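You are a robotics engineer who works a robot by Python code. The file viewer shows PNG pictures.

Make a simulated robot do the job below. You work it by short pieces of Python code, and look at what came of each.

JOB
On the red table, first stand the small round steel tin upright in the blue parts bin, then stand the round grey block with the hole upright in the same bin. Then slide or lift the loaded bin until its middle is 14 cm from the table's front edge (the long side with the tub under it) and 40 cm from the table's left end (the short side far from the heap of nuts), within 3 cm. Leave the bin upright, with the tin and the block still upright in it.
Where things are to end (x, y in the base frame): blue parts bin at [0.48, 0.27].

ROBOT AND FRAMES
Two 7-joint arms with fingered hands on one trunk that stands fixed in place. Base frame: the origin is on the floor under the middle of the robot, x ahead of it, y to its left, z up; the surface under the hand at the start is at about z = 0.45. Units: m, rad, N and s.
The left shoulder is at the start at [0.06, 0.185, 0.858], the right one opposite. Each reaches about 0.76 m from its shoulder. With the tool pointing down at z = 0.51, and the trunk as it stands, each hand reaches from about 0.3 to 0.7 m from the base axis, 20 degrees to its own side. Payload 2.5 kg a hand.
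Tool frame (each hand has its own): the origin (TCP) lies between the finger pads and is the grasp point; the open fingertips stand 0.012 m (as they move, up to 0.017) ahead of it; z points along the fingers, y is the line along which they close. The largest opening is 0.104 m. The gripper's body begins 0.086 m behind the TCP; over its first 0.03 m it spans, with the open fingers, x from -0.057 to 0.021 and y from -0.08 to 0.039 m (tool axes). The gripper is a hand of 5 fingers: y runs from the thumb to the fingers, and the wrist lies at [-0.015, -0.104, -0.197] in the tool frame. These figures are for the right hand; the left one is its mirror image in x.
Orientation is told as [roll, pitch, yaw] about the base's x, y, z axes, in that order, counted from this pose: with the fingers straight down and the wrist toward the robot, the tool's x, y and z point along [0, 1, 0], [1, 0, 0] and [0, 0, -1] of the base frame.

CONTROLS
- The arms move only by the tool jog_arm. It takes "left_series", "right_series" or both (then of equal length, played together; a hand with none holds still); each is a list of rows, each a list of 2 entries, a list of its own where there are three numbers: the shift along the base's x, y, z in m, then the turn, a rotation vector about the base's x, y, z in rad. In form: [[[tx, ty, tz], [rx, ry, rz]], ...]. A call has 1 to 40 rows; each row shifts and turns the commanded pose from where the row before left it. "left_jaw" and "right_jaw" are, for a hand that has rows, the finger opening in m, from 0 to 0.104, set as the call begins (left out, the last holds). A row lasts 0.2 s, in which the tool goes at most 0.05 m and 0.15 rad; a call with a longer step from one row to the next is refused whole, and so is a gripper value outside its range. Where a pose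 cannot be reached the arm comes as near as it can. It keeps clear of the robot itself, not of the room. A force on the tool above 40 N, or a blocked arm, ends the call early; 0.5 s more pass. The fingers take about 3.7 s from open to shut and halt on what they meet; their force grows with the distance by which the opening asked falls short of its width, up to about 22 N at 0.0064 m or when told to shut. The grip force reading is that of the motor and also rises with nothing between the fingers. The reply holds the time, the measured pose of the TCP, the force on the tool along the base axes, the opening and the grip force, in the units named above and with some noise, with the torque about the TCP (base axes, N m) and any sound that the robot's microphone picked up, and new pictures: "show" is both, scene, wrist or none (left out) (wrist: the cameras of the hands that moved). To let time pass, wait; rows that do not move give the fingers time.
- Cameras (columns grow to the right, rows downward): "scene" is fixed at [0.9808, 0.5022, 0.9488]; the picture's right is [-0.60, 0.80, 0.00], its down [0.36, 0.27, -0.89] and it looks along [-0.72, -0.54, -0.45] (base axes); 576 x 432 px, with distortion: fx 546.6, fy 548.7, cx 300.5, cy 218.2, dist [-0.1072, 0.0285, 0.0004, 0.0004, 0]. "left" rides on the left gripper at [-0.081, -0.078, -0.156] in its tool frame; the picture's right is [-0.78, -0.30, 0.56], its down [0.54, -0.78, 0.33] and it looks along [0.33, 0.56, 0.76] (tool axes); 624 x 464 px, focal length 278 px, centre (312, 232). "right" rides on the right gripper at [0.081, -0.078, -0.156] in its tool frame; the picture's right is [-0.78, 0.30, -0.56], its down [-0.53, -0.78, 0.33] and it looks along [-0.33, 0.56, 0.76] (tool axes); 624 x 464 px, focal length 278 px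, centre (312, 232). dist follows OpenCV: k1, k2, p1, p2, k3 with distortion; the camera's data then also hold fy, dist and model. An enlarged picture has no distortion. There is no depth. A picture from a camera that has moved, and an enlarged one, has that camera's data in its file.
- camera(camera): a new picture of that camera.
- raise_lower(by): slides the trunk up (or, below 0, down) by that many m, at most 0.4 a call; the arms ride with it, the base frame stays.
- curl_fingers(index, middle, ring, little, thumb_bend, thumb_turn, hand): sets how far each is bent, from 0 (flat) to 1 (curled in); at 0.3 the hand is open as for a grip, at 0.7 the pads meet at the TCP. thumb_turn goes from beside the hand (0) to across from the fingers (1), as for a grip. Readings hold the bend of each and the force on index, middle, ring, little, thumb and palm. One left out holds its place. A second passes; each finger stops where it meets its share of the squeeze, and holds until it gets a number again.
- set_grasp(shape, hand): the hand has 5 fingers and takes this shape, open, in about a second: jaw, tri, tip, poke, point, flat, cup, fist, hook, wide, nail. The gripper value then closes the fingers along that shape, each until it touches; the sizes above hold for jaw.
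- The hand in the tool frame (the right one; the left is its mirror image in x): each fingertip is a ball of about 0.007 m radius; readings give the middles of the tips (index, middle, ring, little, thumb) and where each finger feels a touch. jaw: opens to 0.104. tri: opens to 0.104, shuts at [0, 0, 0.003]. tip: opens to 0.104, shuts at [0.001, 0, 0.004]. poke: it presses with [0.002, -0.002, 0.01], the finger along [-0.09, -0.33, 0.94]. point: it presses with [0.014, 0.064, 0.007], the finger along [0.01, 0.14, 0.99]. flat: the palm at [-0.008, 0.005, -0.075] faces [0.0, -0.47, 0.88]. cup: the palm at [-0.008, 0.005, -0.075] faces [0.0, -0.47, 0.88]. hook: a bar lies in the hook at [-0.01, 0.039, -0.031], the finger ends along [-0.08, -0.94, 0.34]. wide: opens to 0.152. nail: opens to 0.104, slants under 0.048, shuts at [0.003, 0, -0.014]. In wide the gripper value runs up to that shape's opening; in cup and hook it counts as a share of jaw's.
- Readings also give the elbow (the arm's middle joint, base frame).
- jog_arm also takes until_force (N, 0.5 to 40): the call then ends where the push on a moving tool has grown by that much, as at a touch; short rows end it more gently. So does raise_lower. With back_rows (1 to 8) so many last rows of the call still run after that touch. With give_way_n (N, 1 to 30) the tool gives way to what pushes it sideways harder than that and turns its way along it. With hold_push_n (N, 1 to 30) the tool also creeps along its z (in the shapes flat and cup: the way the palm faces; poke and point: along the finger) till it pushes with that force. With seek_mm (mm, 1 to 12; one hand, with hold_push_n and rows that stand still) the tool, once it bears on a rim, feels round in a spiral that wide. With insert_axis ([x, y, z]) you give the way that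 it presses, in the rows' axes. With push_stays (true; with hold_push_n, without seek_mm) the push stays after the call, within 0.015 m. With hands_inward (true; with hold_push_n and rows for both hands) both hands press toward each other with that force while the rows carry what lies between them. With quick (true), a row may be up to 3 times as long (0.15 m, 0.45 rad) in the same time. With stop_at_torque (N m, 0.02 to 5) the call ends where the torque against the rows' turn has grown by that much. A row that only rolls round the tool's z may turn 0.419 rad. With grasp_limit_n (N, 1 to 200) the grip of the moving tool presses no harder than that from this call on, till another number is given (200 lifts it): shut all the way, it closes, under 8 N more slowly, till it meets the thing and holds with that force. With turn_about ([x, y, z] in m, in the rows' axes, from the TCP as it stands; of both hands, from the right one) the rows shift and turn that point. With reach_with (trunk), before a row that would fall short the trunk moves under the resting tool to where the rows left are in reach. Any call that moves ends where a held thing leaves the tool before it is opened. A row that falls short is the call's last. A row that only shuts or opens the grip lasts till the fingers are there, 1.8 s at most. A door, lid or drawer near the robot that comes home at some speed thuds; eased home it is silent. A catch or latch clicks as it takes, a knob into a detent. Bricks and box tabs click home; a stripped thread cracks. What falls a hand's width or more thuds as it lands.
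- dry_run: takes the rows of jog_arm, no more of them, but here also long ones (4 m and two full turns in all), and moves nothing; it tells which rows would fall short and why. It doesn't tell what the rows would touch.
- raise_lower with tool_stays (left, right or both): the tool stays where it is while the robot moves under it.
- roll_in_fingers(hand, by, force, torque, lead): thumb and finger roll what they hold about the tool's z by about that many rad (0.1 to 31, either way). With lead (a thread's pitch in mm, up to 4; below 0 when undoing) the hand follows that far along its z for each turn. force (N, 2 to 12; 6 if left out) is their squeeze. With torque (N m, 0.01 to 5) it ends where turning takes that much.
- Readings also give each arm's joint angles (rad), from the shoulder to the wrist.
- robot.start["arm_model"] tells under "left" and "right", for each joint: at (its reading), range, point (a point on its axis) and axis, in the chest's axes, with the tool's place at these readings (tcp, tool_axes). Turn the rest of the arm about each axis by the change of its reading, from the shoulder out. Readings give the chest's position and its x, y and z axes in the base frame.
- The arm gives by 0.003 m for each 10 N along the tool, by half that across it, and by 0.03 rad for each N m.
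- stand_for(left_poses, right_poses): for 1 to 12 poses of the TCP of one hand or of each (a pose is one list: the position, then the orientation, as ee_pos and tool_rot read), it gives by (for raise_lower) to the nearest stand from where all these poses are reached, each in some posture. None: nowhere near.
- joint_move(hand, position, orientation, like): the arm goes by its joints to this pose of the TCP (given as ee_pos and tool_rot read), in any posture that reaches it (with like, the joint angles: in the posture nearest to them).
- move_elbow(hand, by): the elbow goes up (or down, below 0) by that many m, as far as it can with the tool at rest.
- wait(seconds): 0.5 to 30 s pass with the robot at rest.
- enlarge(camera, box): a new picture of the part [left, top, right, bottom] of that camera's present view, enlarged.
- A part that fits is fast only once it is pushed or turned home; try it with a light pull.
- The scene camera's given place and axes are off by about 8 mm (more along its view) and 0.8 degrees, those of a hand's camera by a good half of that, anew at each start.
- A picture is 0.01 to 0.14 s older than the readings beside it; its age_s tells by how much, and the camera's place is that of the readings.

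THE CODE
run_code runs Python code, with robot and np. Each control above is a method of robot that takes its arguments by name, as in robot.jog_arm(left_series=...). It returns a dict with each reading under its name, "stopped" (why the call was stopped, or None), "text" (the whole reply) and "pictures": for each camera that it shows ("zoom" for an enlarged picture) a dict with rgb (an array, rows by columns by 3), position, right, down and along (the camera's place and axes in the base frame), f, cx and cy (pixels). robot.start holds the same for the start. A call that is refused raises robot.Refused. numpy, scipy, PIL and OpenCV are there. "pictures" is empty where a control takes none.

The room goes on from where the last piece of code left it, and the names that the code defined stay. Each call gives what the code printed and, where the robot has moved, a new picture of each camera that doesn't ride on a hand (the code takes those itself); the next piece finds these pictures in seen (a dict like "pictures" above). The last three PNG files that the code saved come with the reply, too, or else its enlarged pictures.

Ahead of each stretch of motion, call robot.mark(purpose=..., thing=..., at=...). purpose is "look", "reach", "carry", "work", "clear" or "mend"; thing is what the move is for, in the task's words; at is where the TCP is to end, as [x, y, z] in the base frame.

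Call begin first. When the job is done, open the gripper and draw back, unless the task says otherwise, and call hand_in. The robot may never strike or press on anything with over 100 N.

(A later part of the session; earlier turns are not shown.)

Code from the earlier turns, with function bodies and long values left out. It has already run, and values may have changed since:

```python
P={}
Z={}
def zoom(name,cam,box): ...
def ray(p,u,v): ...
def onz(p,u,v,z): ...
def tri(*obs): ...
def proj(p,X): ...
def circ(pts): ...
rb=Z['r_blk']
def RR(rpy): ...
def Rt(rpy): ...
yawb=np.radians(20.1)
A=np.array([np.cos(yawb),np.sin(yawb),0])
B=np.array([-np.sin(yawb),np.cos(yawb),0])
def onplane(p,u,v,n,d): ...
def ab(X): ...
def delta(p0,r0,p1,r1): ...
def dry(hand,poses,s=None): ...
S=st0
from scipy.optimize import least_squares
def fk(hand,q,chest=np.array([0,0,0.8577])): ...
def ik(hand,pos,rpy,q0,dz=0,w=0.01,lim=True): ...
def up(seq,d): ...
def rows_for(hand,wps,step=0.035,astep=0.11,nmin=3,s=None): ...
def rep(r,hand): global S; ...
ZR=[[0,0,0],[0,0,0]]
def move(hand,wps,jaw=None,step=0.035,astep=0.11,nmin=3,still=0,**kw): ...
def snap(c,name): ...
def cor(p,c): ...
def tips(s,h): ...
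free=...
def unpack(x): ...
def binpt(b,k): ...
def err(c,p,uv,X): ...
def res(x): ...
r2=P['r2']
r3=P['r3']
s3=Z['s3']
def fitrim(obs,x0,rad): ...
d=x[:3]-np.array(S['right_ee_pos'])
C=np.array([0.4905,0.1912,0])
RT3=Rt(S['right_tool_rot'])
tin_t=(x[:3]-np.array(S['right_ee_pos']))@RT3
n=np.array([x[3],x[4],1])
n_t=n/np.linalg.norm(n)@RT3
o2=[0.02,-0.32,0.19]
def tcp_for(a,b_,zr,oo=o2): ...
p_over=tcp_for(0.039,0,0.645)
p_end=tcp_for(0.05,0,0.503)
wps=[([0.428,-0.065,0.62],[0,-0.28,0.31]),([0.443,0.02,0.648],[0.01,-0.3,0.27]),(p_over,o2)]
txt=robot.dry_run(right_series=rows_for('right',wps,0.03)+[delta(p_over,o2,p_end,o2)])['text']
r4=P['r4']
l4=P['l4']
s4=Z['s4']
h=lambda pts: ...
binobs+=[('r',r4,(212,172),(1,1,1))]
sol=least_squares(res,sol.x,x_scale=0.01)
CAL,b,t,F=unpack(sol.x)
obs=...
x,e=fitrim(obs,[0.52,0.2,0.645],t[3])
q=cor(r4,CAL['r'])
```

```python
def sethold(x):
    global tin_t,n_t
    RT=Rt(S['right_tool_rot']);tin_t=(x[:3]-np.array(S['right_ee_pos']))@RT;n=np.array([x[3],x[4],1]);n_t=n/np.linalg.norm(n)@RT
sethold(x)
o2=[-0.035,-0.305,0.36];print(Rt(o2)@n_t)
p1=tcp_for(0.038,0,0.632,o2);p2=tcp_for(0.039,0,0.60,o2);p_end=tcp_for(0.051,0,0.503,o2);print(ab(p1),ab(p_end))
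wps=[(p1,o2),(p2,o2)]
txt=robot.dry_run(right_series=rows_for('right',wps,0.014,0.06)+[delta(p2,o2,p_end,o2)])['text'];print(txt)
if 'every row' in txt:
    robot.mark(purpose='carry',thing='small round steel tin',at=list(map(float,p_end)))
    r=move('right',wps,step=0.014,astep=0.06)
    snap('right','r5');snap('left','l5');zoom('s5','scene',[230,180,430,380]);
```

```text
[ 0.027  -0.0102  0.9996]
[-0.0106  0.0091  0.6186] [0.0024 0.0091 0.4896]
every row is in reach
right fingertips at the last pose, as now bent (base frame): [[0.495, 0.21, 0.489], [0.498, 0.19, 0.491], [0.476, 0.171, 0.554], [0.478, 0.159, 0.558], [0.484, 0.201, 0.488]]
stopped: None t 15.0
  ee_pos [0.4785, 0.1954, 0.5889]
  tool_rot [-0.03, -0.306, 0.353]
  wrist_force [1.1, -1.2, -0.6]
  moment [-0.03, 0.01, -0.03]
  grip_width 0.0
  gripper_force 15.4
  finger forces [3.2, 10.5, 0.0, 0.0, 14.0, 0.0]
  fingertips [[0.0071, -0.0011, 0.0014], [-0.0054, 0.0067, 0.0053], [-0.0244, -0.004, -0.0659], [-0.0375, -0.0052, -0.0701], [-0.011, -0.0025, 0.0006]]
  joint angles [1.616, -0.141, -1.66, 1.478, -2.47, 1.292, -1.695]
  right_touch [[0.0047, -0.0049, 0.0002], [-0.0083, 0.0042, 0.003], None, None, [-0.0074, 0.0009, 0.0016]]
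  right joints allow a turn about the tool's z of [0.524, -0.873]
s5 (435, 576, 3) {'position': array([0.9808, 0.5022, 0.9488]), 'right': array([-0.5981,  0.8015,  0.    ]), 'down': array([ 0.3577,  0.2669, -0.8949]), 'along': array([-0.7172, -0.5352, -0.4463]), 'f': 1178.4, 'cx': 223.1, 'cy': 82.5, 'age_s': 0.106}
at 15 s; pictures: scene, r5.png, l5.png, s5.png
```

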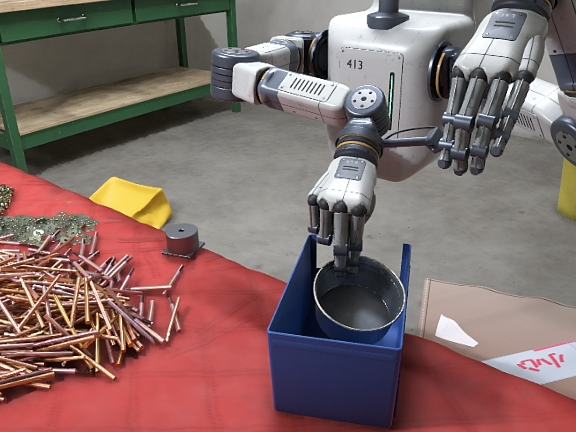

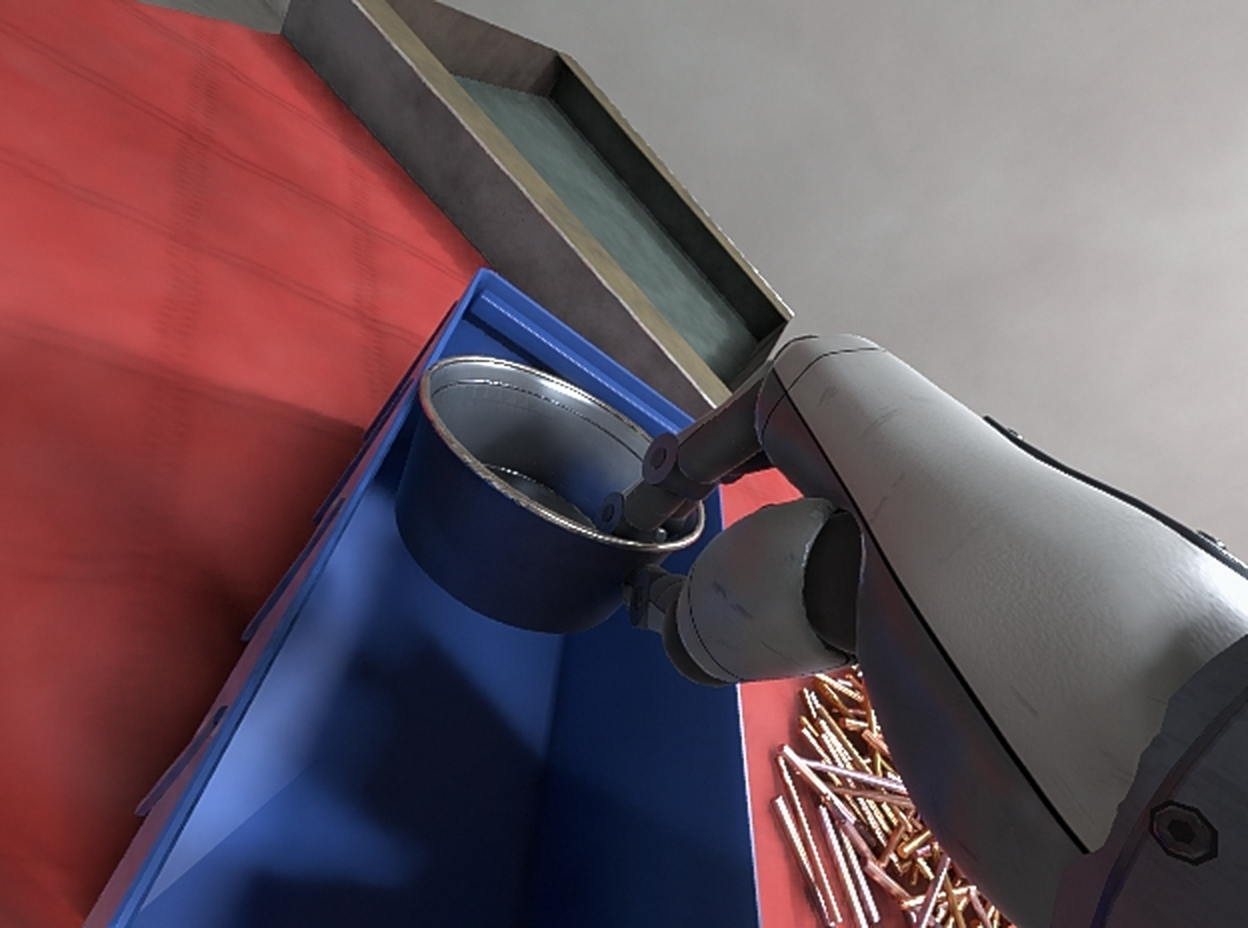

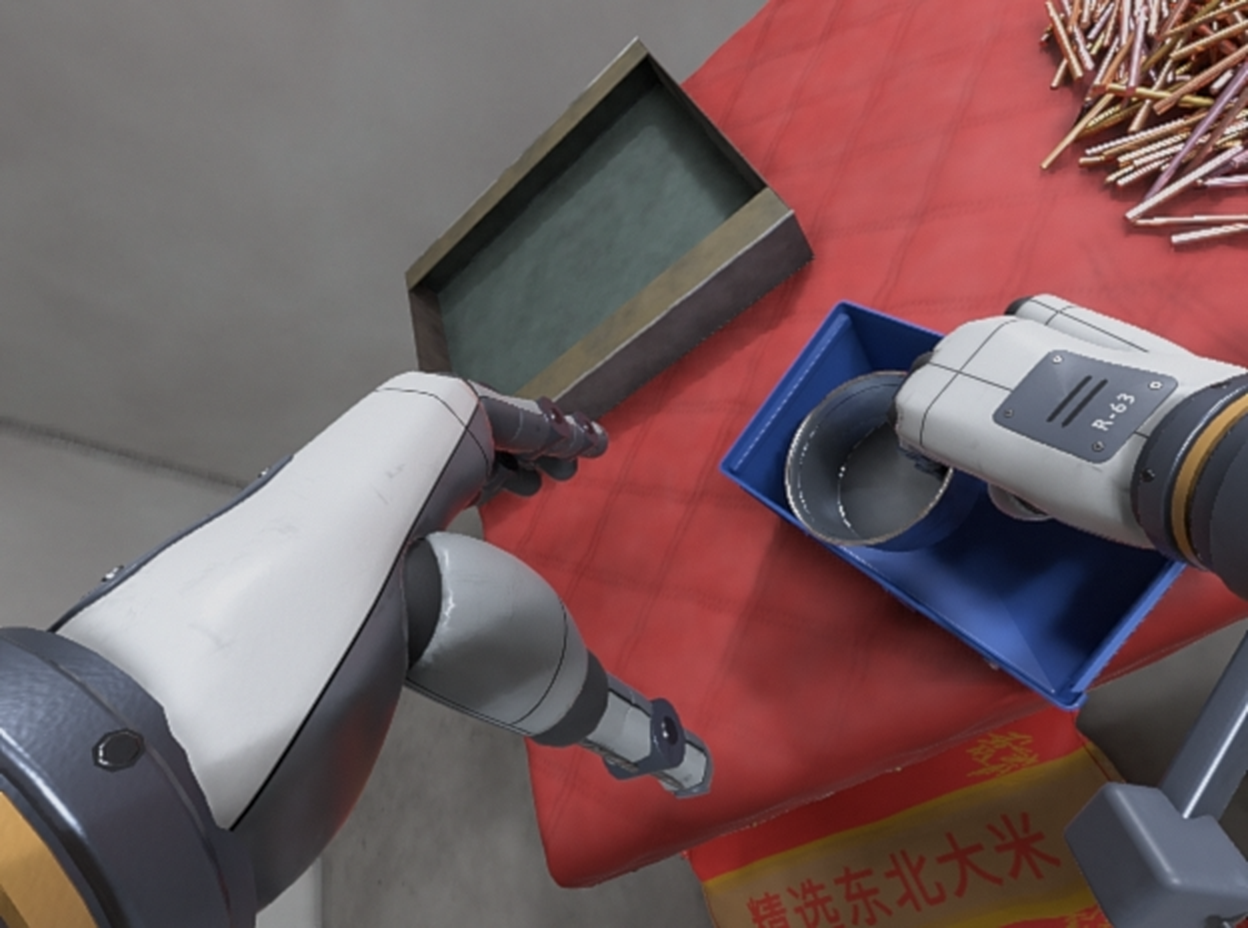

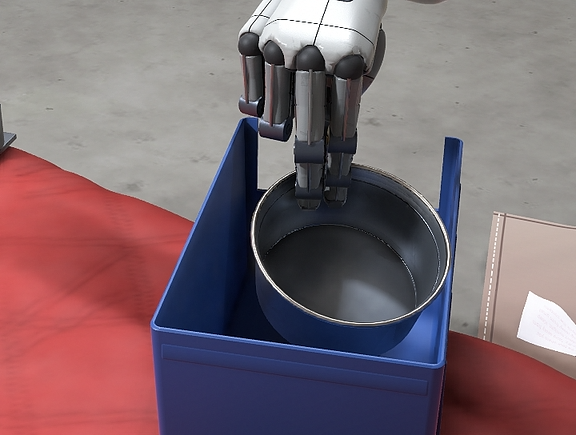

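```python
S5=S;r5=P['r5'];l5=P['l5'];s5=Z['s5']
def fitbin(obs,full=False):
    def f(y):
        bb=b.copy();bb[:3]=y[:3]
        return np.concatenate([err(CAL[k],p,uv,binpt(bb,kk)) for k,p,uv,kk in obs])*1000
    s=least_squares(f,b[:3]);return s.x,np.sqrt(np.mean(s.fun**2))
def setbin(y):
    global C,A,B,yawb
    yawb=y[2];C=np.array([y[0],y[1],0]);A=np.array([np.cos(yawb),np.sin(yawb),0]);B=np.array([-A[1],A[0],0])
y,e=fitbin([('s',s5,(151,325),(1,-1,1)),('s',s5,(443,367),(1,1,1)),('s',s5,(463,139),(-1,1,1)),('s',s5,(240,118),(-1,-1,1)),('l',l5,(420,150),(1,-1,1)),('l',l5,(360,234),(1,1,1)),('l',l5,(537,355),(-1,1,1)),('r',r5,(241,133.5),(1,1,1))]);print(y,e);setbin(y)
obs=[('r',r5,h([(420,390),(432,365),(470,356),(530,367),(590,397),(650,437),(435,425),(480,474),(540,515),(600,540),(660,551),(695,540),(704,515)])),
('s',s5,[(250,232),(262,197),(294,171),(360,164),(410,186),(442,222),(451,262),(435,300),(400,321),(355,327),(300,310),(263,273)]),
('l',l5,h([(783,480),(795,435),(830,393),(870,373),(905,371),(795,518),(825,541),(860,546),(905,531),(940,497)]))]
x,e=fitrim(obs,[0.5,0.24,0.59],t[3]);print(x,e,ab(x[:3]),'tilt',x[3:]@A[:2],x[3:]@B[:2], ab(S['right_ee_pos']))
sethold(x);print(tin_t,n_t)
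```

```text
[0.4891 0.2069 0.4336] 1.1619404464020568
[0.5094 0.2361 0.5857 0.2095 0.2754] 1.3657313386141852 [0.0307 0.0179 0.5857] tilt 0.30580052447794337 0.16189474497396297 [-0.0144 -0.006   0.5889]
[0.0279 0.0401 0.0152] [ 0.1512  0.5476 -0.823 ]
at 15 s; pictures: none, as the robot has not moved
```

```python
o3=[-0.01,-0.31,0.02]
def bp(a,b_,z): return C+a*A+b_*B+np.array([0,0,z])
off=Rt(o3)@tin_t;print(off@A,off@B,off[2],Rt(o3)@n_t)
wps=[(bp(-0.014,-0.006,0.583),[-0.018,-0.31,0.14]),(bp(-0.012,-0.006,0.56),o3),(bp(-0.004,-0.006,0.52),o3)]
rows=rows_for('right',wps,0.02,0.11)+[[[0,0,-0.007],[0,0,0]],[[0,0,-0.006],[0,0,0]]]
txt=robot.dry_run(right_series=rows+[[[0,0,-0.016],[0,0,0]]])['text'];print(len(rows),txt)
if 'every row' in txt:
    robot.mark(purpose='carry',thing='small round steel tin',at=list(map(float,bp(-0.002,-0.006,0.492))))
    r=robot.jog_arm(right_series=rows);rep(r,'right')
    snap('right','r6');snap('left','l6');zoom('s6','scene',[230,180,430,380]);
```

```text
0.05046345916712988 0.008180452773443123 -0.0025173604331962347 [0.2677 0.1648 0.9493]
9 every row is in reach
right fingertips at the last pose, as now bent (base frame): [[0.488, 0.208, 0.488], [0.497, 0.196, 0.488], [0.465, 0.176, 0.553], [0.463, 0.164, 0.556], [0.486, 0.19, 0.49]]
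stopped: None t 17.4
  ee_pos [0.4879, 0.2011, 0.506]
  tool_rot [-0.014, -0.31, 0.023]
  wrist_force [0.1, 1.5, -0.4]
  moment [-0.01, 0.02, 0.06]
  grip_width 0.0
  gripper_force 17.6
  finger forces [10.0, 4.5, 0.0, 0.0, 14.8, 0.1]
  fingertips [[0.0065, 0.0056, 0.0044], [-0.0105, -0.0007, 0.0001], [-0.0244, -0.004, -0.0659], [-0.0375, -0.0052, -0.0701], [0.0095, -0.0067, 0.0019]]
  joint angles [1.347, -0.36, -1.702, 1.145, -2.707, 1.454, -1.506]
  right_touch [[0.009, 0.0023, 0.0037], [-0.0081, -0.0068, 0.0], None, None, [0.0081, -0.0014, 0.0033]]
  right joints allow a turn about the tool's z of [0.0, -1.222]
s6 (435, 576, 3) {'position': array([0.9808, 0.5022, 0.9488]), 'right': array([-0.5981,  0.8015,  0.    ]), 'down': array([ 0.3577,  0.2669, -0.8949]), 'along': array([-0.7172, -0.5352, -0.4463]), 'f': 1178.4, 'cx': 223.1, 'cy': 82.5, 'age_s': 0.098}
at 17 s; pictures: scene, r6.png, l6.png, s6.png
```

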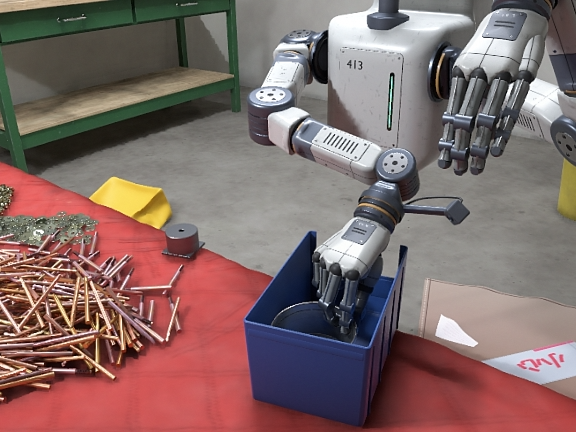

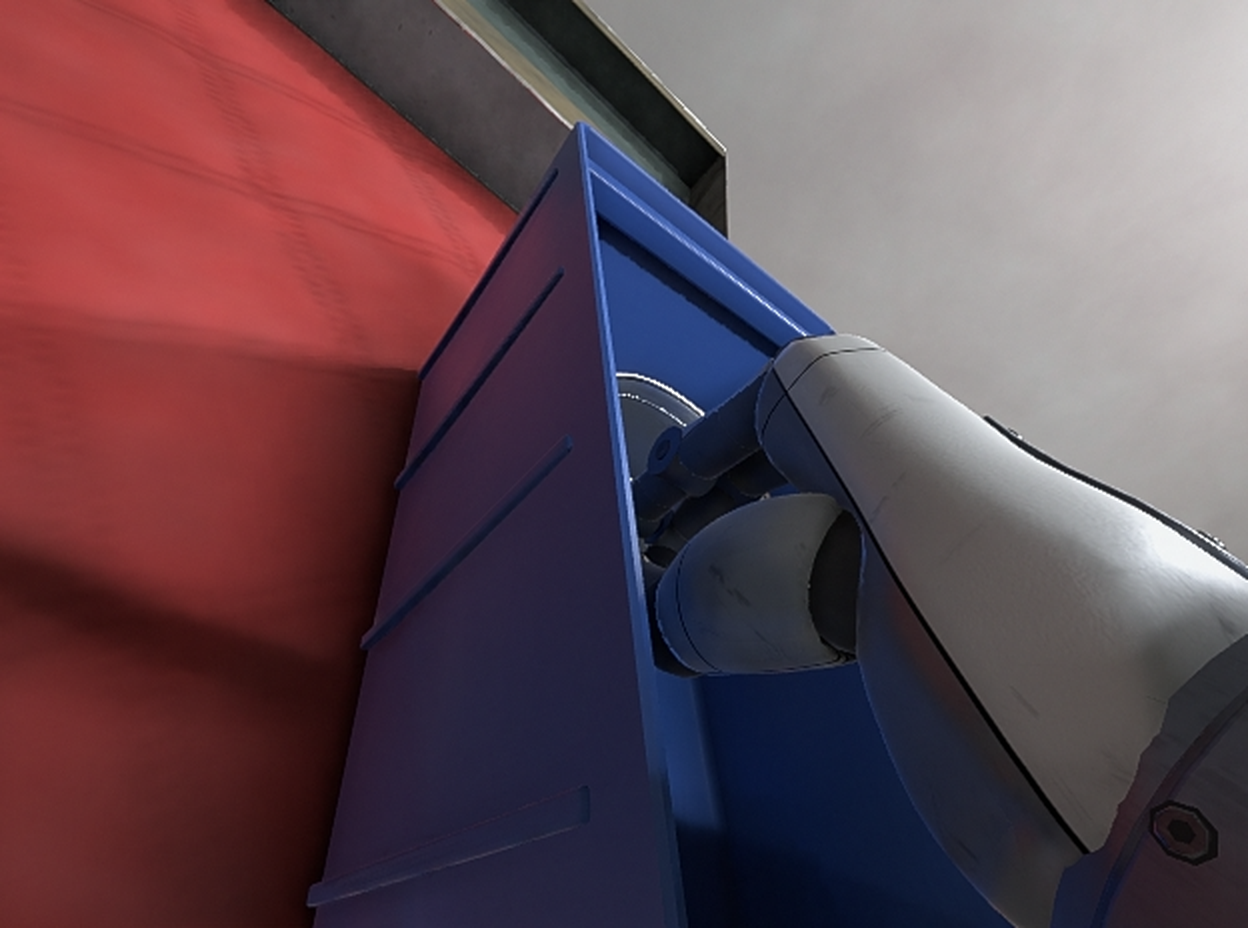

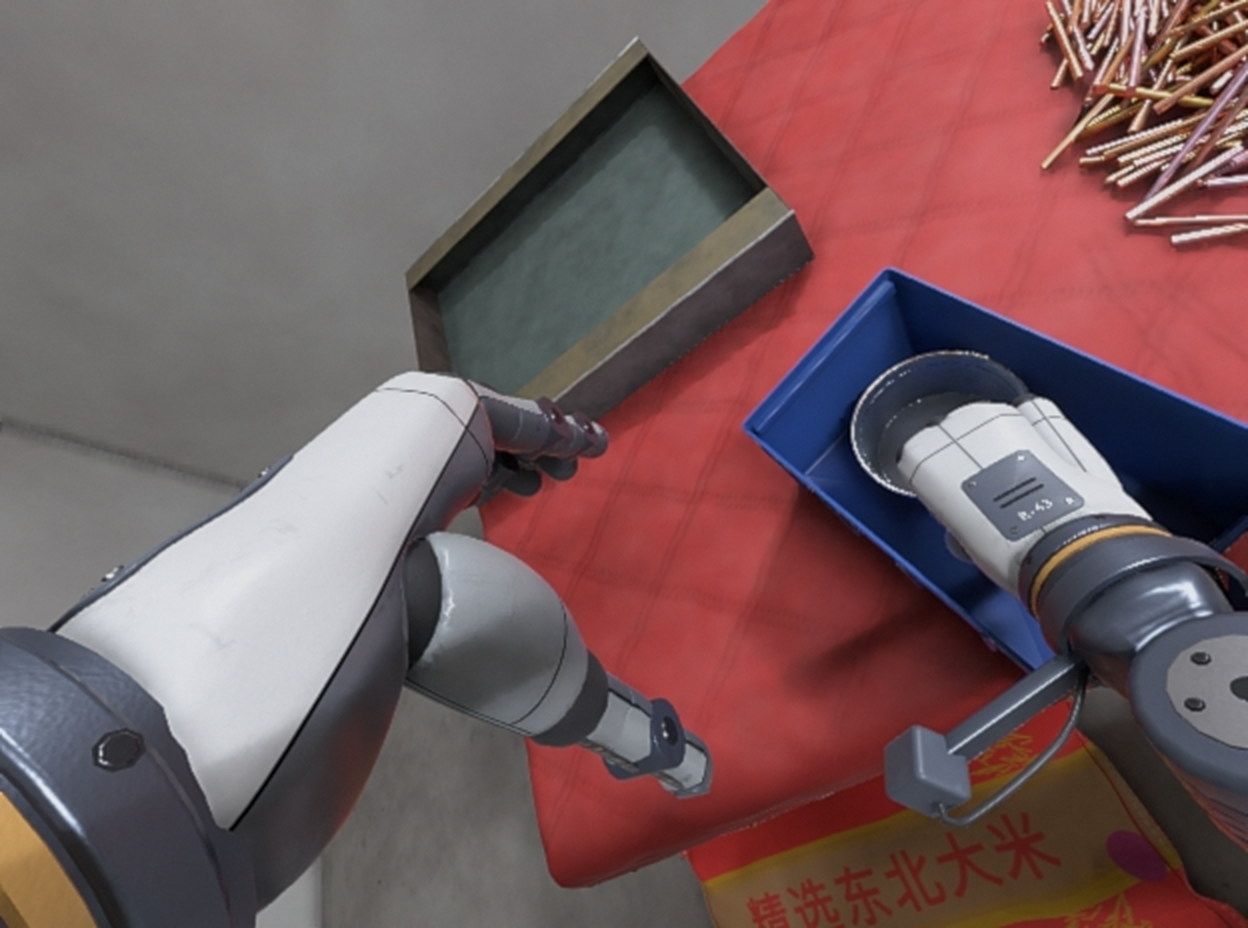

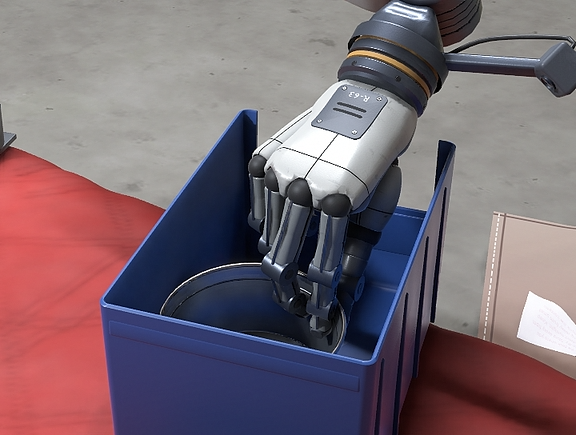

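```python
S6=S;r6=P['r6'];l6=P['l6'];s6=Z['s6']
y,e=fitbin([('s',s6,(101,302),(1,-1,1)),('s',s6,(376,365),(1,1,1)),('s',s6,(456,145),(-1,1,1)),('s',s6,(243,110),(-1,-1,1)),('l',l6,(444,134),(1,-1,1)),('l',l6,(371.5,214),(1,1,1)),('r',r6,(289.5,61),(1,1,1))]);print(y,e);setbin(y)
obs=[('r',r6,h([(620,372),(650,376),(680,392),(703,413)])),
('s',s6,[(160,311),(175,288),(205,270),(245,262),(338,298),(348,325),(338,350)]),
('l',l6,h([(850,430),(860,400),(890,368),(930,352),(965,350),(1005,366),(1028,392),(860,462),(885,487),(912,497)]))]
x,e=fitrim(obs,[0.53,0.18,0.51],t[3]);print(x,e,ab(x[:3]),'tilt',x[3:]@A[:2],x[3:]@B[:2], ab(S['right_ee_pos']))
```

```text
[0.4929 0.1895 0.3026] 0.8162560082484392
[0.5332 0.1845 0.5212 0.0659 0.0031] 0.9488694723263763 [ 0.037  -0.0167  0.5212] tilt 0.06381110041988412 -0.01672014667170777 [-0.0013  0.0126  0.506 ]
at 17 s; pictures: none, as the robot has not moved
```

```python
o4=[-0.01,-0.31,0.15]
pe=bp(0.009,0.0115,0.4895)
robot.mark(purpose='carry',thing='small round steel tin',at=list(map(float,pe)))
r=move('right',[(pe,o4)],step=0.008,astep=0.06)
robot.mark(purpose='clear',thing='small round steel tin',at=list(map(float,pe)))
r=robot.jog_arm(right_series=[ZR],right_jaw=0.026);rep(r,'right')
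snap('left','l7');zoom('s7','scene',[230,180,430,380]);zoom('sb7','scene',[150,210,220,270]);
```

```text
stopped: None t 18.6
  ee_pos [0.4984, 0.2028, 0.4894]
  tool_rot [-0.011, -0.311, 0.147]
  wrist_force [-0.6, 0.3, 0.5]
  moment [0.03, 0.0, -0.02]
  grip_width 0.0
  gripper_force 15.7
  finger forces [12.3, 5.2, 0.0, 0.1, 16.7, 0.1]
  fingertips [[0.0065, 0.0056, 0.0044], [-0.0089, 0.0017, 0.002], [-0.0244, -0.004, -0.0659], [-0.0375, -0.0052, -0.0701], [0.0063, -0.0072, 0.0016]]
  joint angles [1.333, -0.298, -1.74, 1.169, -2.724, 1.3, -1.555]
  right_touch [[0.0089, 0.0019, 0.0038], [-0.0073, -0.0018, 0.001], None, None, [0.0043, -0.0021, 0.0031]]
  right joints allow a turn about the tool's z of [0.175, -1.047]
stopped: None t 20.1
  ee_pos [0.4984, 0.2026, 0.4891]
  tool_rot [-0.011, -0.311, 0.147]
  wrist_force [-1.0, 0.2, 0.9]
  moment [0.01, 0.03, -0.02]
  grip_width 0.0246
  gripper_force 0.1
  finger forces [0.0, 0.0, 0.0, 0.0, 0.0, 0.1]
  fingertips [[0.0094, 0.0203, 0.0039], [-0.0085, 0.0202, 0.0041], [-0.0245, -0.0072, -0.0558], [-0.0361, -0.0077, -0.0613], [0.001, -0.022, 0.0037]]
  joint angles [1.333, -0.298, -1.74, 1.169, -2.724, 1.302, -1.555]
  left_mean force [-0.09, 0.13, -0.05]
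  right_mean force [0.07, 0.08, 0.47]
  right joints allow a turn about the tool's z of [0.175, -1.047]
s7 (435, 576, 3) {'position': array([0.9808, 0.5022, 0.9488]), 'right': array([-0.5981,  0.8015,  0.    ]), 'down': array([ 0.3577,  0.2669, -0.8949]), 'along': array([-0.7172, -0.5352, -0.4463]), 'f': 1178.4, 'cx': 223.1, 'cy': 82.5, 'age_s': 0.106}
sb7 (435, 576, 3) {'position': array([0.9808, 0.5022, 0.9488]), 'right': array([-0.5981,  0.8015,  0.    ]), 'down': array([ 0.3577,  0.2669, -0.8949]), 'along': array([-0.7172, -0.5352, -0.4463]), 'f': 3947.0, 'cx': 1127.7, 'cy': 59.3, 'age_s': 0.106}
at 20 s; pictures: scene, l7.png, s7.png, sb7.png
```

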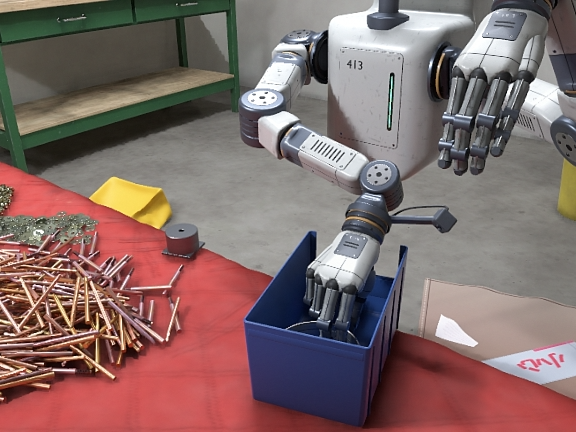

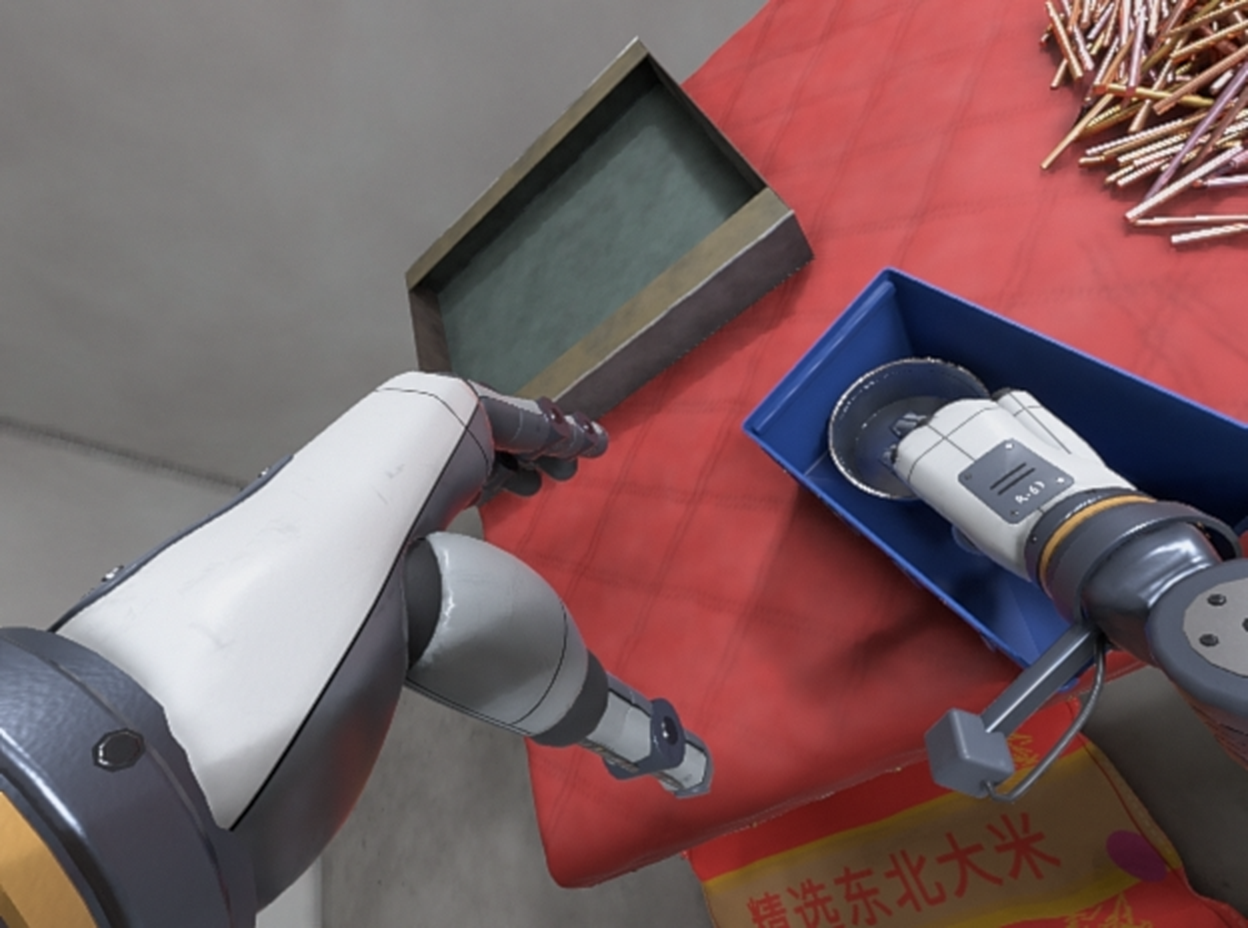

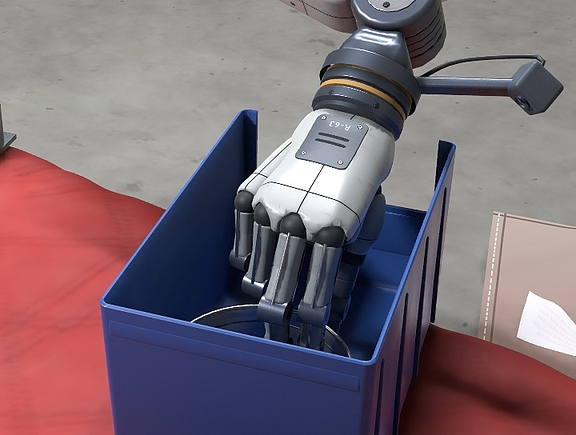

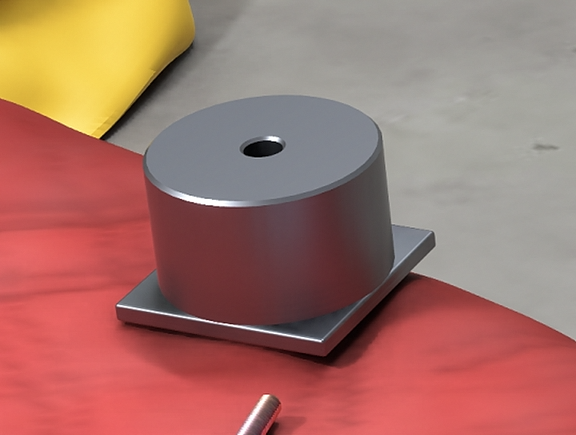

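```python
l7=P['l7'];s7=Z['s7']
obs=[('s',s7,[(193,320),(215,309),(250,304),(335,333),(350,355)]),
('l',l7,h([(827,437),(836,405),(865,375),(900,359),(935,358),(970,372),(990,393),(837,468),(865,492),(895,500),(915,499)]))]
x,e=fitrim(obs,[0.53,0.18,0.51],t[3]);print(x,e,ab(x[:3]),'tilt',x[3:]@A[:2],x[3:]@B[:2], ab(S['right_ee_pos']));TINAB=ab(x[:3])
q=cor(Z['sb7'],CAL['s']);print('plate',[onz(q,*uv,0.4555) for uv in [(116,306),(325,341),(434,231)]])
q=cor(rb,CAL['r']);print(circ([onz(q,*uv,0.49) for uv in [(186,290),(210,200),(280,125),(365,96),(440,128),(472,215),(450,305),(380,380),(295,407),(215,372)]]))
def handballs(w):
    k=w/2+0.007
    b_=[(0.009,k,0.004,.0075),(-0.009,k,0.004,.0075),(0,-k,0.003,.008),(0.01,k*0.75+0.008,-0.012,.011),(-0.009,k*0.75+0.009,-0.012,.011),(0.011,k*0.4+0.022,-0.036,.012),(-0.009,k*0.4+0.025,-0.034,.012),
     (0.011,0.03,-0.08,.012),(-0.009,0.032,-0.08,.012),(-0.045,0.025,-0.085,.013),(-0.043,0.018,-0.05,.012),(-0.028,0.018,-0.04,.012),(-0.038,-0.005,-0.048,.011),(-0.026,-0.006,-0.04,.011),
     (0,-k*0.8-0.006,-0.018,.012),(0,-k*0.3-0.025,-0.048,.014),(0.002,-k*0.15-0.03,-0.07,.018),(0.004,-0.035,-0.094,.018),(0.005,-0.06,-0.12,.02),(-0.035,-0.06,-0.12,.02),(-0.015,-0.07,-0.15,.036),(0.085,-0.085,-0.165,.024)]
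    return np.array(b_)
def boxd(p,lo,hi): return np.linalg.norm(np.maximum(np.maximum(np.array(lo)-p,p-np.array(hi)),0),axis=1)
def clear(a,b_,yaw_rel,pitch,z=0.479,w=0.07,prot=0):
    Hb=handballs(w);p=Hb[:,:3]@Rt([0,pitch,yaw_rel]).T+[a,b_,z];rad=Hb[:,3]
    cs=np.array([[a+0.0425*np.cos(prot+np.pi/4+i*np.pi/2),b_+0.0425*np.sin(prot+np.pi/4+i*np.pi/2),0.46] for i in range(4)]+[[a,b_,0.47]])
    p=np.r_[p,cs];rad=np.r_[rad,0,0,0,0,0.03]
    d=np.min([boxd(p,(-1,0.069,0),(1,0.075,0.576)),boxd(p,(-1,-0.075,0),(1,-0.069,0.576)),boxd(p,(-0.12,-1,0),(-0.11,1,0.522)),boxd(p,(-0.12,0.059,0),(-0.11,0.075,0.576)),boxd(p,(-0.12,-0.075,0),(-0.11,-0.059,0.576)),
      np.hypot(np.maximum(np.linalg.norm(p[:,:2]-TINAB[:2],axis=1)-0.0565,0),np.maximum(p[:,2]-0.505,0))],axis=0)-rad
    return d.min(),int(d.argmin())
for yr in np.arange(-1.4,1.6,0.2):
    best=max((clear(a,b_,yr,0)+(round(a,3),round(b_,3)) for a in np.arange(-0.07,-0.04,0.002) for b_ in np.arange(-0.03,0.031,0.002)))
    print(round(yr,1),round(best[0],4),best[1:])
```

```text
[0.5489 0.2    0.5052 0.0384 0.0447] 0.336006961983056 [ 0.0566 -0.0066  0.5052] tilt 0.049942764198629606 0.03124449516409115 [0.0091 0.0109 0.4891]
plate [array([ 0.4497, -0.2206,  0.4555]), array([ 0.4302, -0.1648,  0.4555]), array([ 0.3744, -0.1841,  0.4555])]
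(array([ 0.4117, -0.2023]), np.float64(0.03), np.float64(0.00016))
-1.4 0.0075 (18, np.float64(-0.04), np.float64(-0.006))
-1.2 0.0088 (18, np.float64(-0.04), np.float64(-0.006))
-1.0 0.0086 (9, np.float64(-0.046), np.float64(-0.002))
-0.8 0.0092 (18, np.float64(-0.056), np.float64(0.004))
-0.6 0.0073 (14, np.float64(-0.058), np.float64(0.006))
-0.4 0.0056 (18, np.float64(-0.054), np.float64(0.02))
-0.2 0.0055 (6, np.float64(-0.052), np.float64(0.03))
-0.0 0.0057 (6, np.float64(-0.052), np.float64(0.03))
0.2 0.0072 (14, np.float64(-0.052), np.float64(0.03))
0.4 0.0091 (6, np.float64(-0.052), np.float64(0.022))
0.6 0.0106 (19, np.float64(-0.052), np.float64(0.014))
0.8 0.0075 (5, np.float64(-0.046), np.float64(0.014))
1.0 0.0058 (19, np.float64(-0.042), np.float64(0.012))
1.2 0.0052 (19, np.float64(-0.04), np.float64(0.01))
1.4 0.0069 (19, np.float64(-0.04), np.float64(0.01))
at 20 s; pictures: none, as the robot has not moved
```

```python
BL=np.array([0.4115,-0.2023,0.4775]);ob=[0,0,0.55]
p0=np.array(S['right_ee_pos'])
wps=[(p0+[-0.003,-0.002,0.06],[0,-0.28,0.18]),([0.485,0.17,0.612],[0,-0.22,0.25]),([0.445,0.0,0.615],[0,-0.1,0.42]),([0.414,-0.18,0.555],ob),(BL+[0,0,0.035],ob)]
rows=rows_for('right',wps,0.034)
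rows=rows_for('right',wps+[(BL+[0,0,0.004],ob)],0.032)+[[[0,0,-0.004],[0,0,0]]]
txt=robot.dry_run(right_series=rows)['text'];print(len(rows),txt)
if 'every row' in txt:
    robot.mark(purpose='reach',thing='round grey block with the hole',at=list(map(float,BL)))
    r=robot.jog_arm(right_series=rows,right_jaw=0.084);rep(r,'right')
    snap('right','r8');zoom('l8','left',[355,125,624,360]);zoom('s8','scene',[120,170,260,280]);
```

```text
21 every row is in reach
right fingertips at the last pose, as now bent (base frame): [[0.424, -0.183, 0.475], [0.434, -0.199, 0.474], [0.419, -0.227, 0.534], [0.424, -0.237, 0.54], [0.394, -0.213, 0.476]]
stopped: None t 24.7
  ee_pos [0.4128, -0.2021, 0.4771]
  tool_rot [0.004, 0.0, 0.552]
  wrist_force [0.0, 1.0, -0.6]
  moment [0.0, -0.02, 0.02]
  grip_width 0.0837
  gripper_force 0.1
  finger forces [0.0, 0.1, 0.0, 0.0, 0.0, 0.0]
  fingertips [[0.0089, 0.0481, 0.0041], [-0.0084, 0.0484, 0.0041], [-0.0245, -0.0072, -0.0558], [-0.0361, -0.0077, -0.0613], [0.0003, -0.0505, 0.0026]]
  joint angles [1.255, 1.312, -1.548, 2.103, -2.007, 0.754, -2.77]
  right joints allow a turn about the tool's z of [5.934, 0.0]
l8 (464, 624, 3) {'position': array([0.3604, 0.2418, 0.9232]), 'right': array([-0.2956, -0.7751, -0.5584]), 'down': array([-0.7765,  0.5355, -0.3322]), 'along': array([ 0.5565,  0.3354, -0.7602]), 'f': 547.8, 'cx': 8.0, 'cy': 211.3, 'age_s': 0.051}
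s8 (435, 576, 3) {'position': array([0.9808, 0.5022, 0.9488]), 'right': array([-0.5981,  0.8015,  0.    ]), 'down': array([ 0.3577,  0.2669, -0.8949]), 'along': array([-0.7172, -0.5352, -0.4463]), 'f': 2141.8, 'cx': 725.7, 'cy': 190.6, 'age_s': 0.109}
at 25 s; pictures: scene, r8.png, l8.png, s8.png
```

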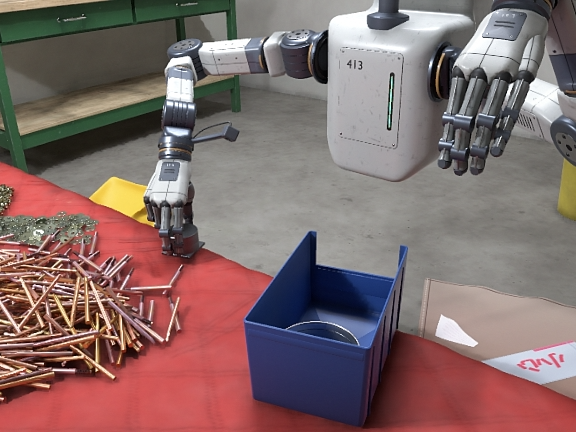

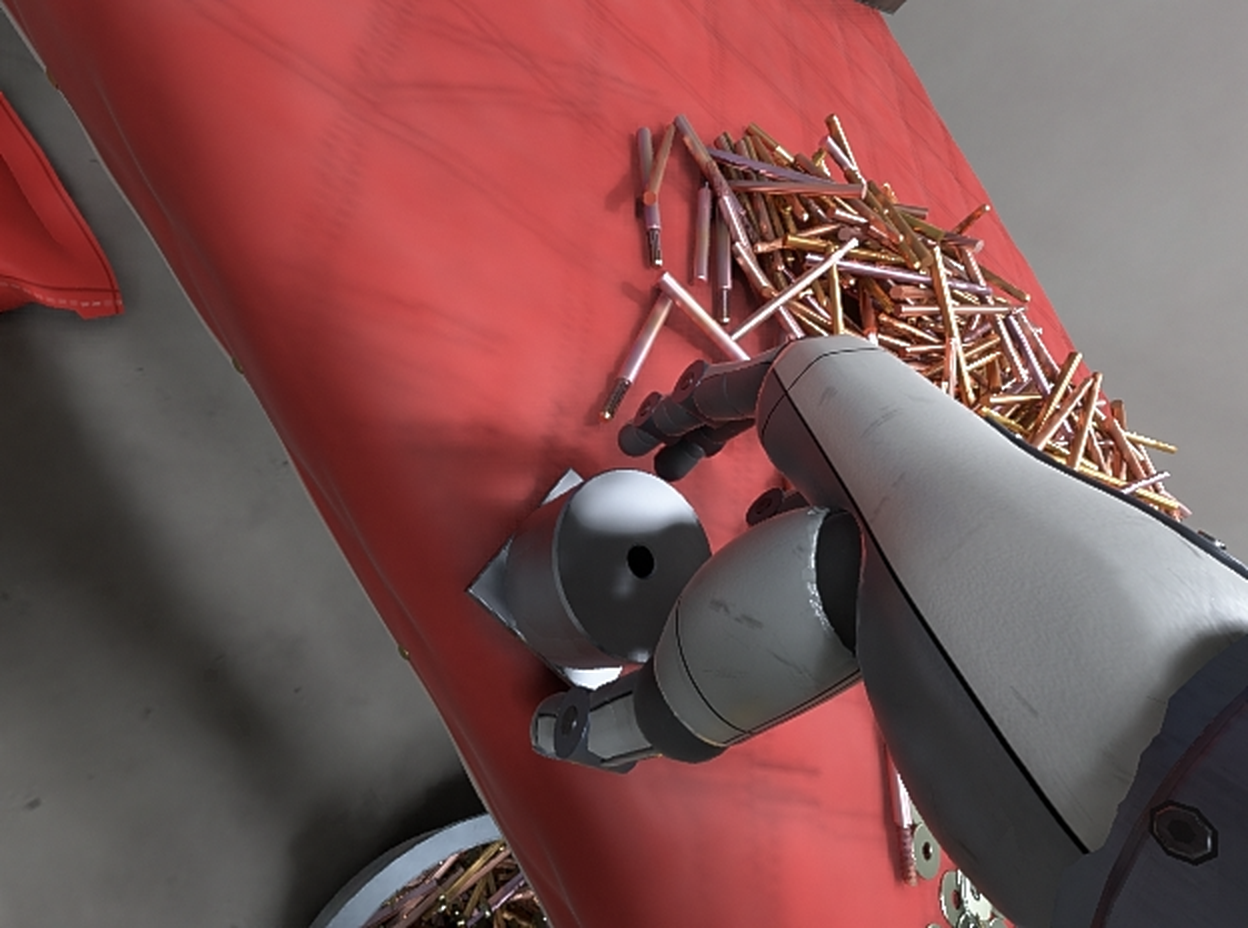

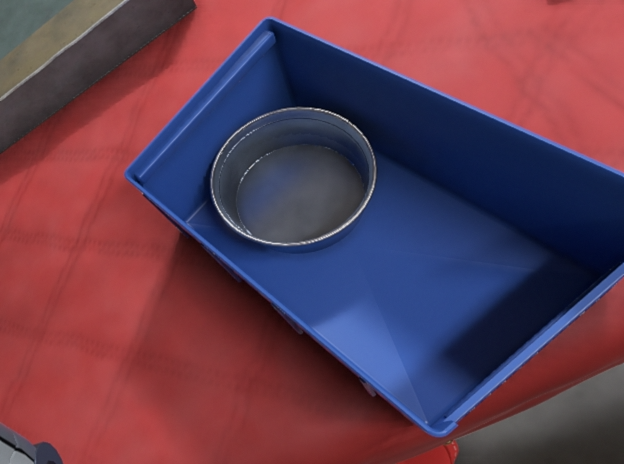

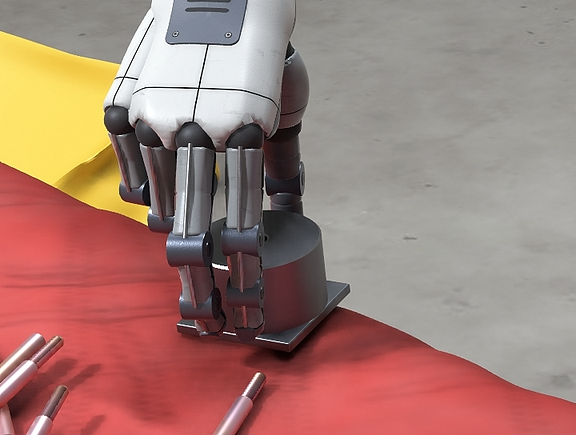

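```python
S8=S;r8=P['r8'];l8=Z['l8']
x,e=fitrim([('l',l8,[(209,185),(220,150),(250,121),(298,106),(345,117),(371,145),(377,172),(362,210),(325,238),(282,247),(240,235),(216,209)])]+obs[:1],[0.55,0.2,0.505],t[3]);print(x,e,ab(x[:3]));TINAB=ab(x[:3])
hp=onz(cor(r8,CAL['r']),320,281,0.4903);d=(hp-np.array(S['right_ee_pos']))@Rt(S['right_tool_rot']);print(hp,d)
if abs(d[0])<0.0035 and abs(d[1])<0.005:
    r=robot.jog_arm(right_series=[ZR],right_jaw=0.0,grasp_limit_n=17);rep(r,'right')
    snap('right','r9')
```

```text
[0.5486 0.1995 0.5049 0.0393 0.0374] 0.3465745291151766 [ 0.0561 -0.007   0.5049]
[ 0.4111 -0.2023  0.4903] [ 0.0008 -0.0015 -0.0132]
stopped: None t 27.0
  ee_pos [0.4128, -0.2024, 0.4772]
  tool_rot [0.004, 0.002, 0.55]
  wrist_force [1.0, -1.0, 0.8]
  moment [-0.04, -0.01, -0.05]
  grip_width 0.051
  gripper_force 17.4
  finger forces [8.2, 7.9, 0.0, 0.0, 15.8, 0.1]
  fingertips [[0.0088, 0.0317, 0.0029], [-0.0089, 0.0319, 0.0041], [-0.0247, -0.0074, -0.0613], [-0.0364, -0.0065, -0.0666], [0.0, -0.0341, 0.003]]
  joint angles [1.255, 1.314, -1.548, 2.103, -2.007, 0.756, -2.766]
  left_mean force [0.05, -0.02, 0.28]
  right_mean force [0.27, -0.02, 0.0]
  right_touch [[0.0091, 0.027, 0.0047], [-0.0073, 0.0278, 0.0042], None, None, [0.0, -0.0303, 0.0033]]
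  right joints allow a turn about the tool's z of [5.934, 0.0]
at 27 s; pictures: scene, r9.png
```

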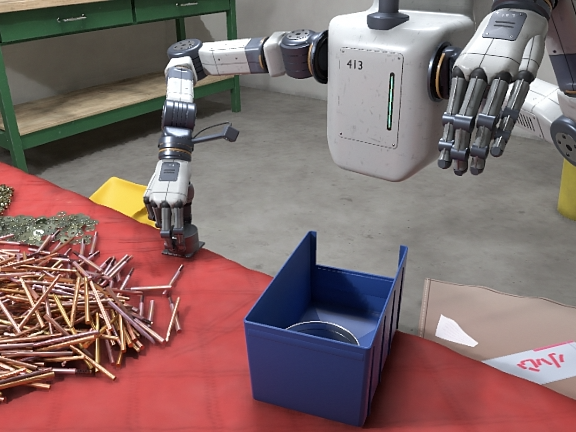

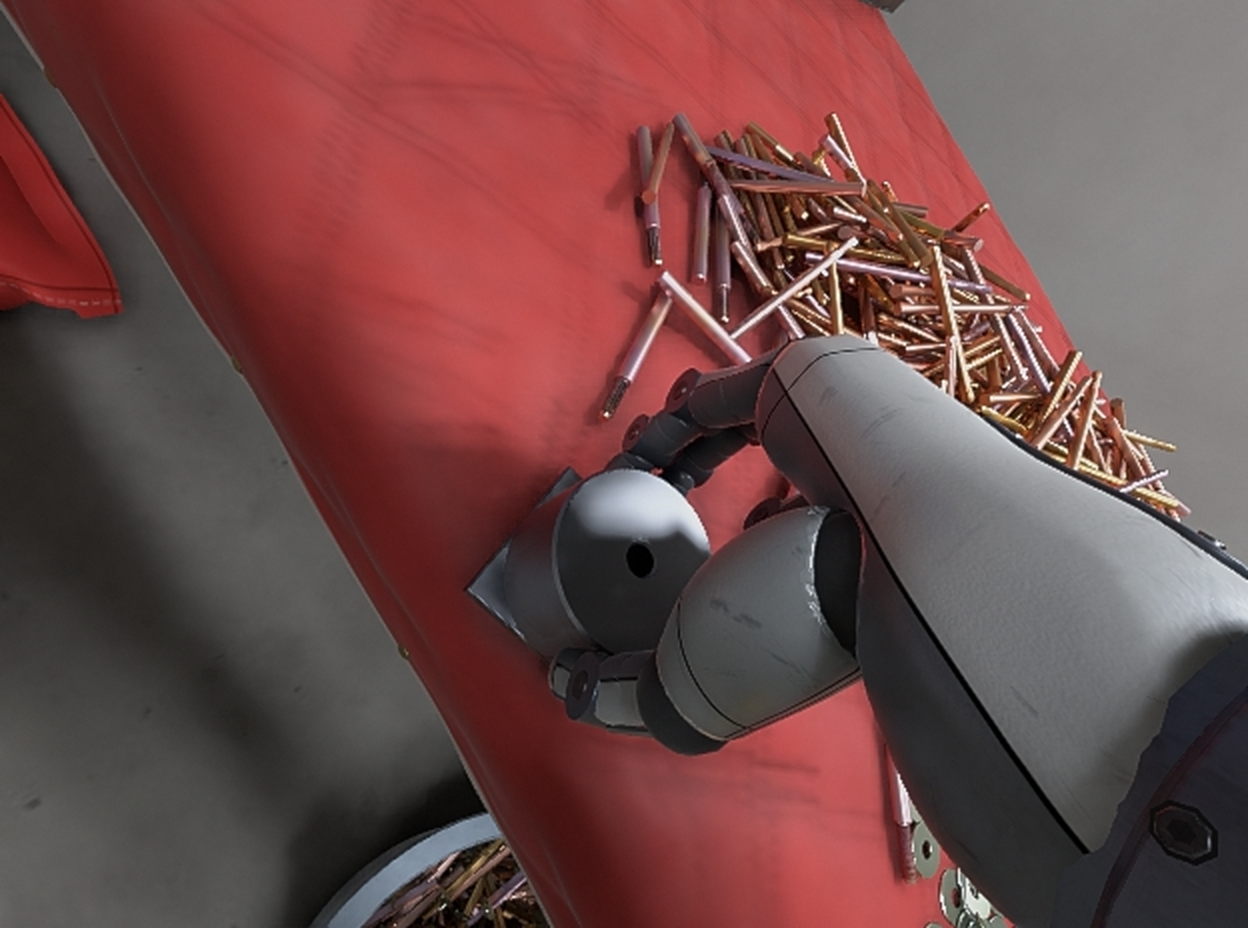

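```python
pb=bp(-0.052,0.016,0.480);ob2=[0,0,yawb+0.52]
robot.mark(purpose='carry',thing='round grey block with the hole',at=list(map(float,pb)))
r=move('right',[([0.413,-0.197,0.515],ob)],step=0.016)
snap('right','r10');zoom('s10','scene',[120,170,260,280]);
```

```text
stopped: None t 28.2
  ee_pos [0.413, -0.195, 0.5169]
  tool_rot [0.006, 0.002, 0.552]
  wrist_force [-1.0, 0.2, -8.8]
  moment [0.0, -0.03, -0.01]
  grip_width 0.0492
  gripper_force 16.6
  finger forces [8.7, 6.9, 0.0, 0.0, 16.3, 0.0]
  fingertips [[0.0088, 0.0317, 0.0029], [-0.0089, 0.0319, 0.0041], [-0.025, -0.0047, -0.0645], [-0.0372, -0.0062, -0.0696], [0.0, -0.0341, 0.003]]
  joint angles [1.33, 1.323, -1.482, 2.15, -1.913, 0.869, -2.775]
  right_touch [[0.0092, 0.0277, 0.0034], [-0.007, 0.0287, 0.0045], None, None, [-0.0001, -0.0294, 0.0032]]
  right joints allow a turn about the tool's z of [5.934, 0.0]
s10 (435, 576, 3) {'position': array([0.9808, 0.5022, 0.9488]), 'right': array([-0.5981,  0.8015,  0.    ]), 'down': array([ 0.3577,  0.2669, -0.8949]), 'along': array([-0.7172, -0.5352, -0.4463]), 'f': 2141.8, 'cx': 725.7, 'cy': 190.6, 'age_s': 0.114}
at 28 s; pictures: scene, r10.png, s10.png
```

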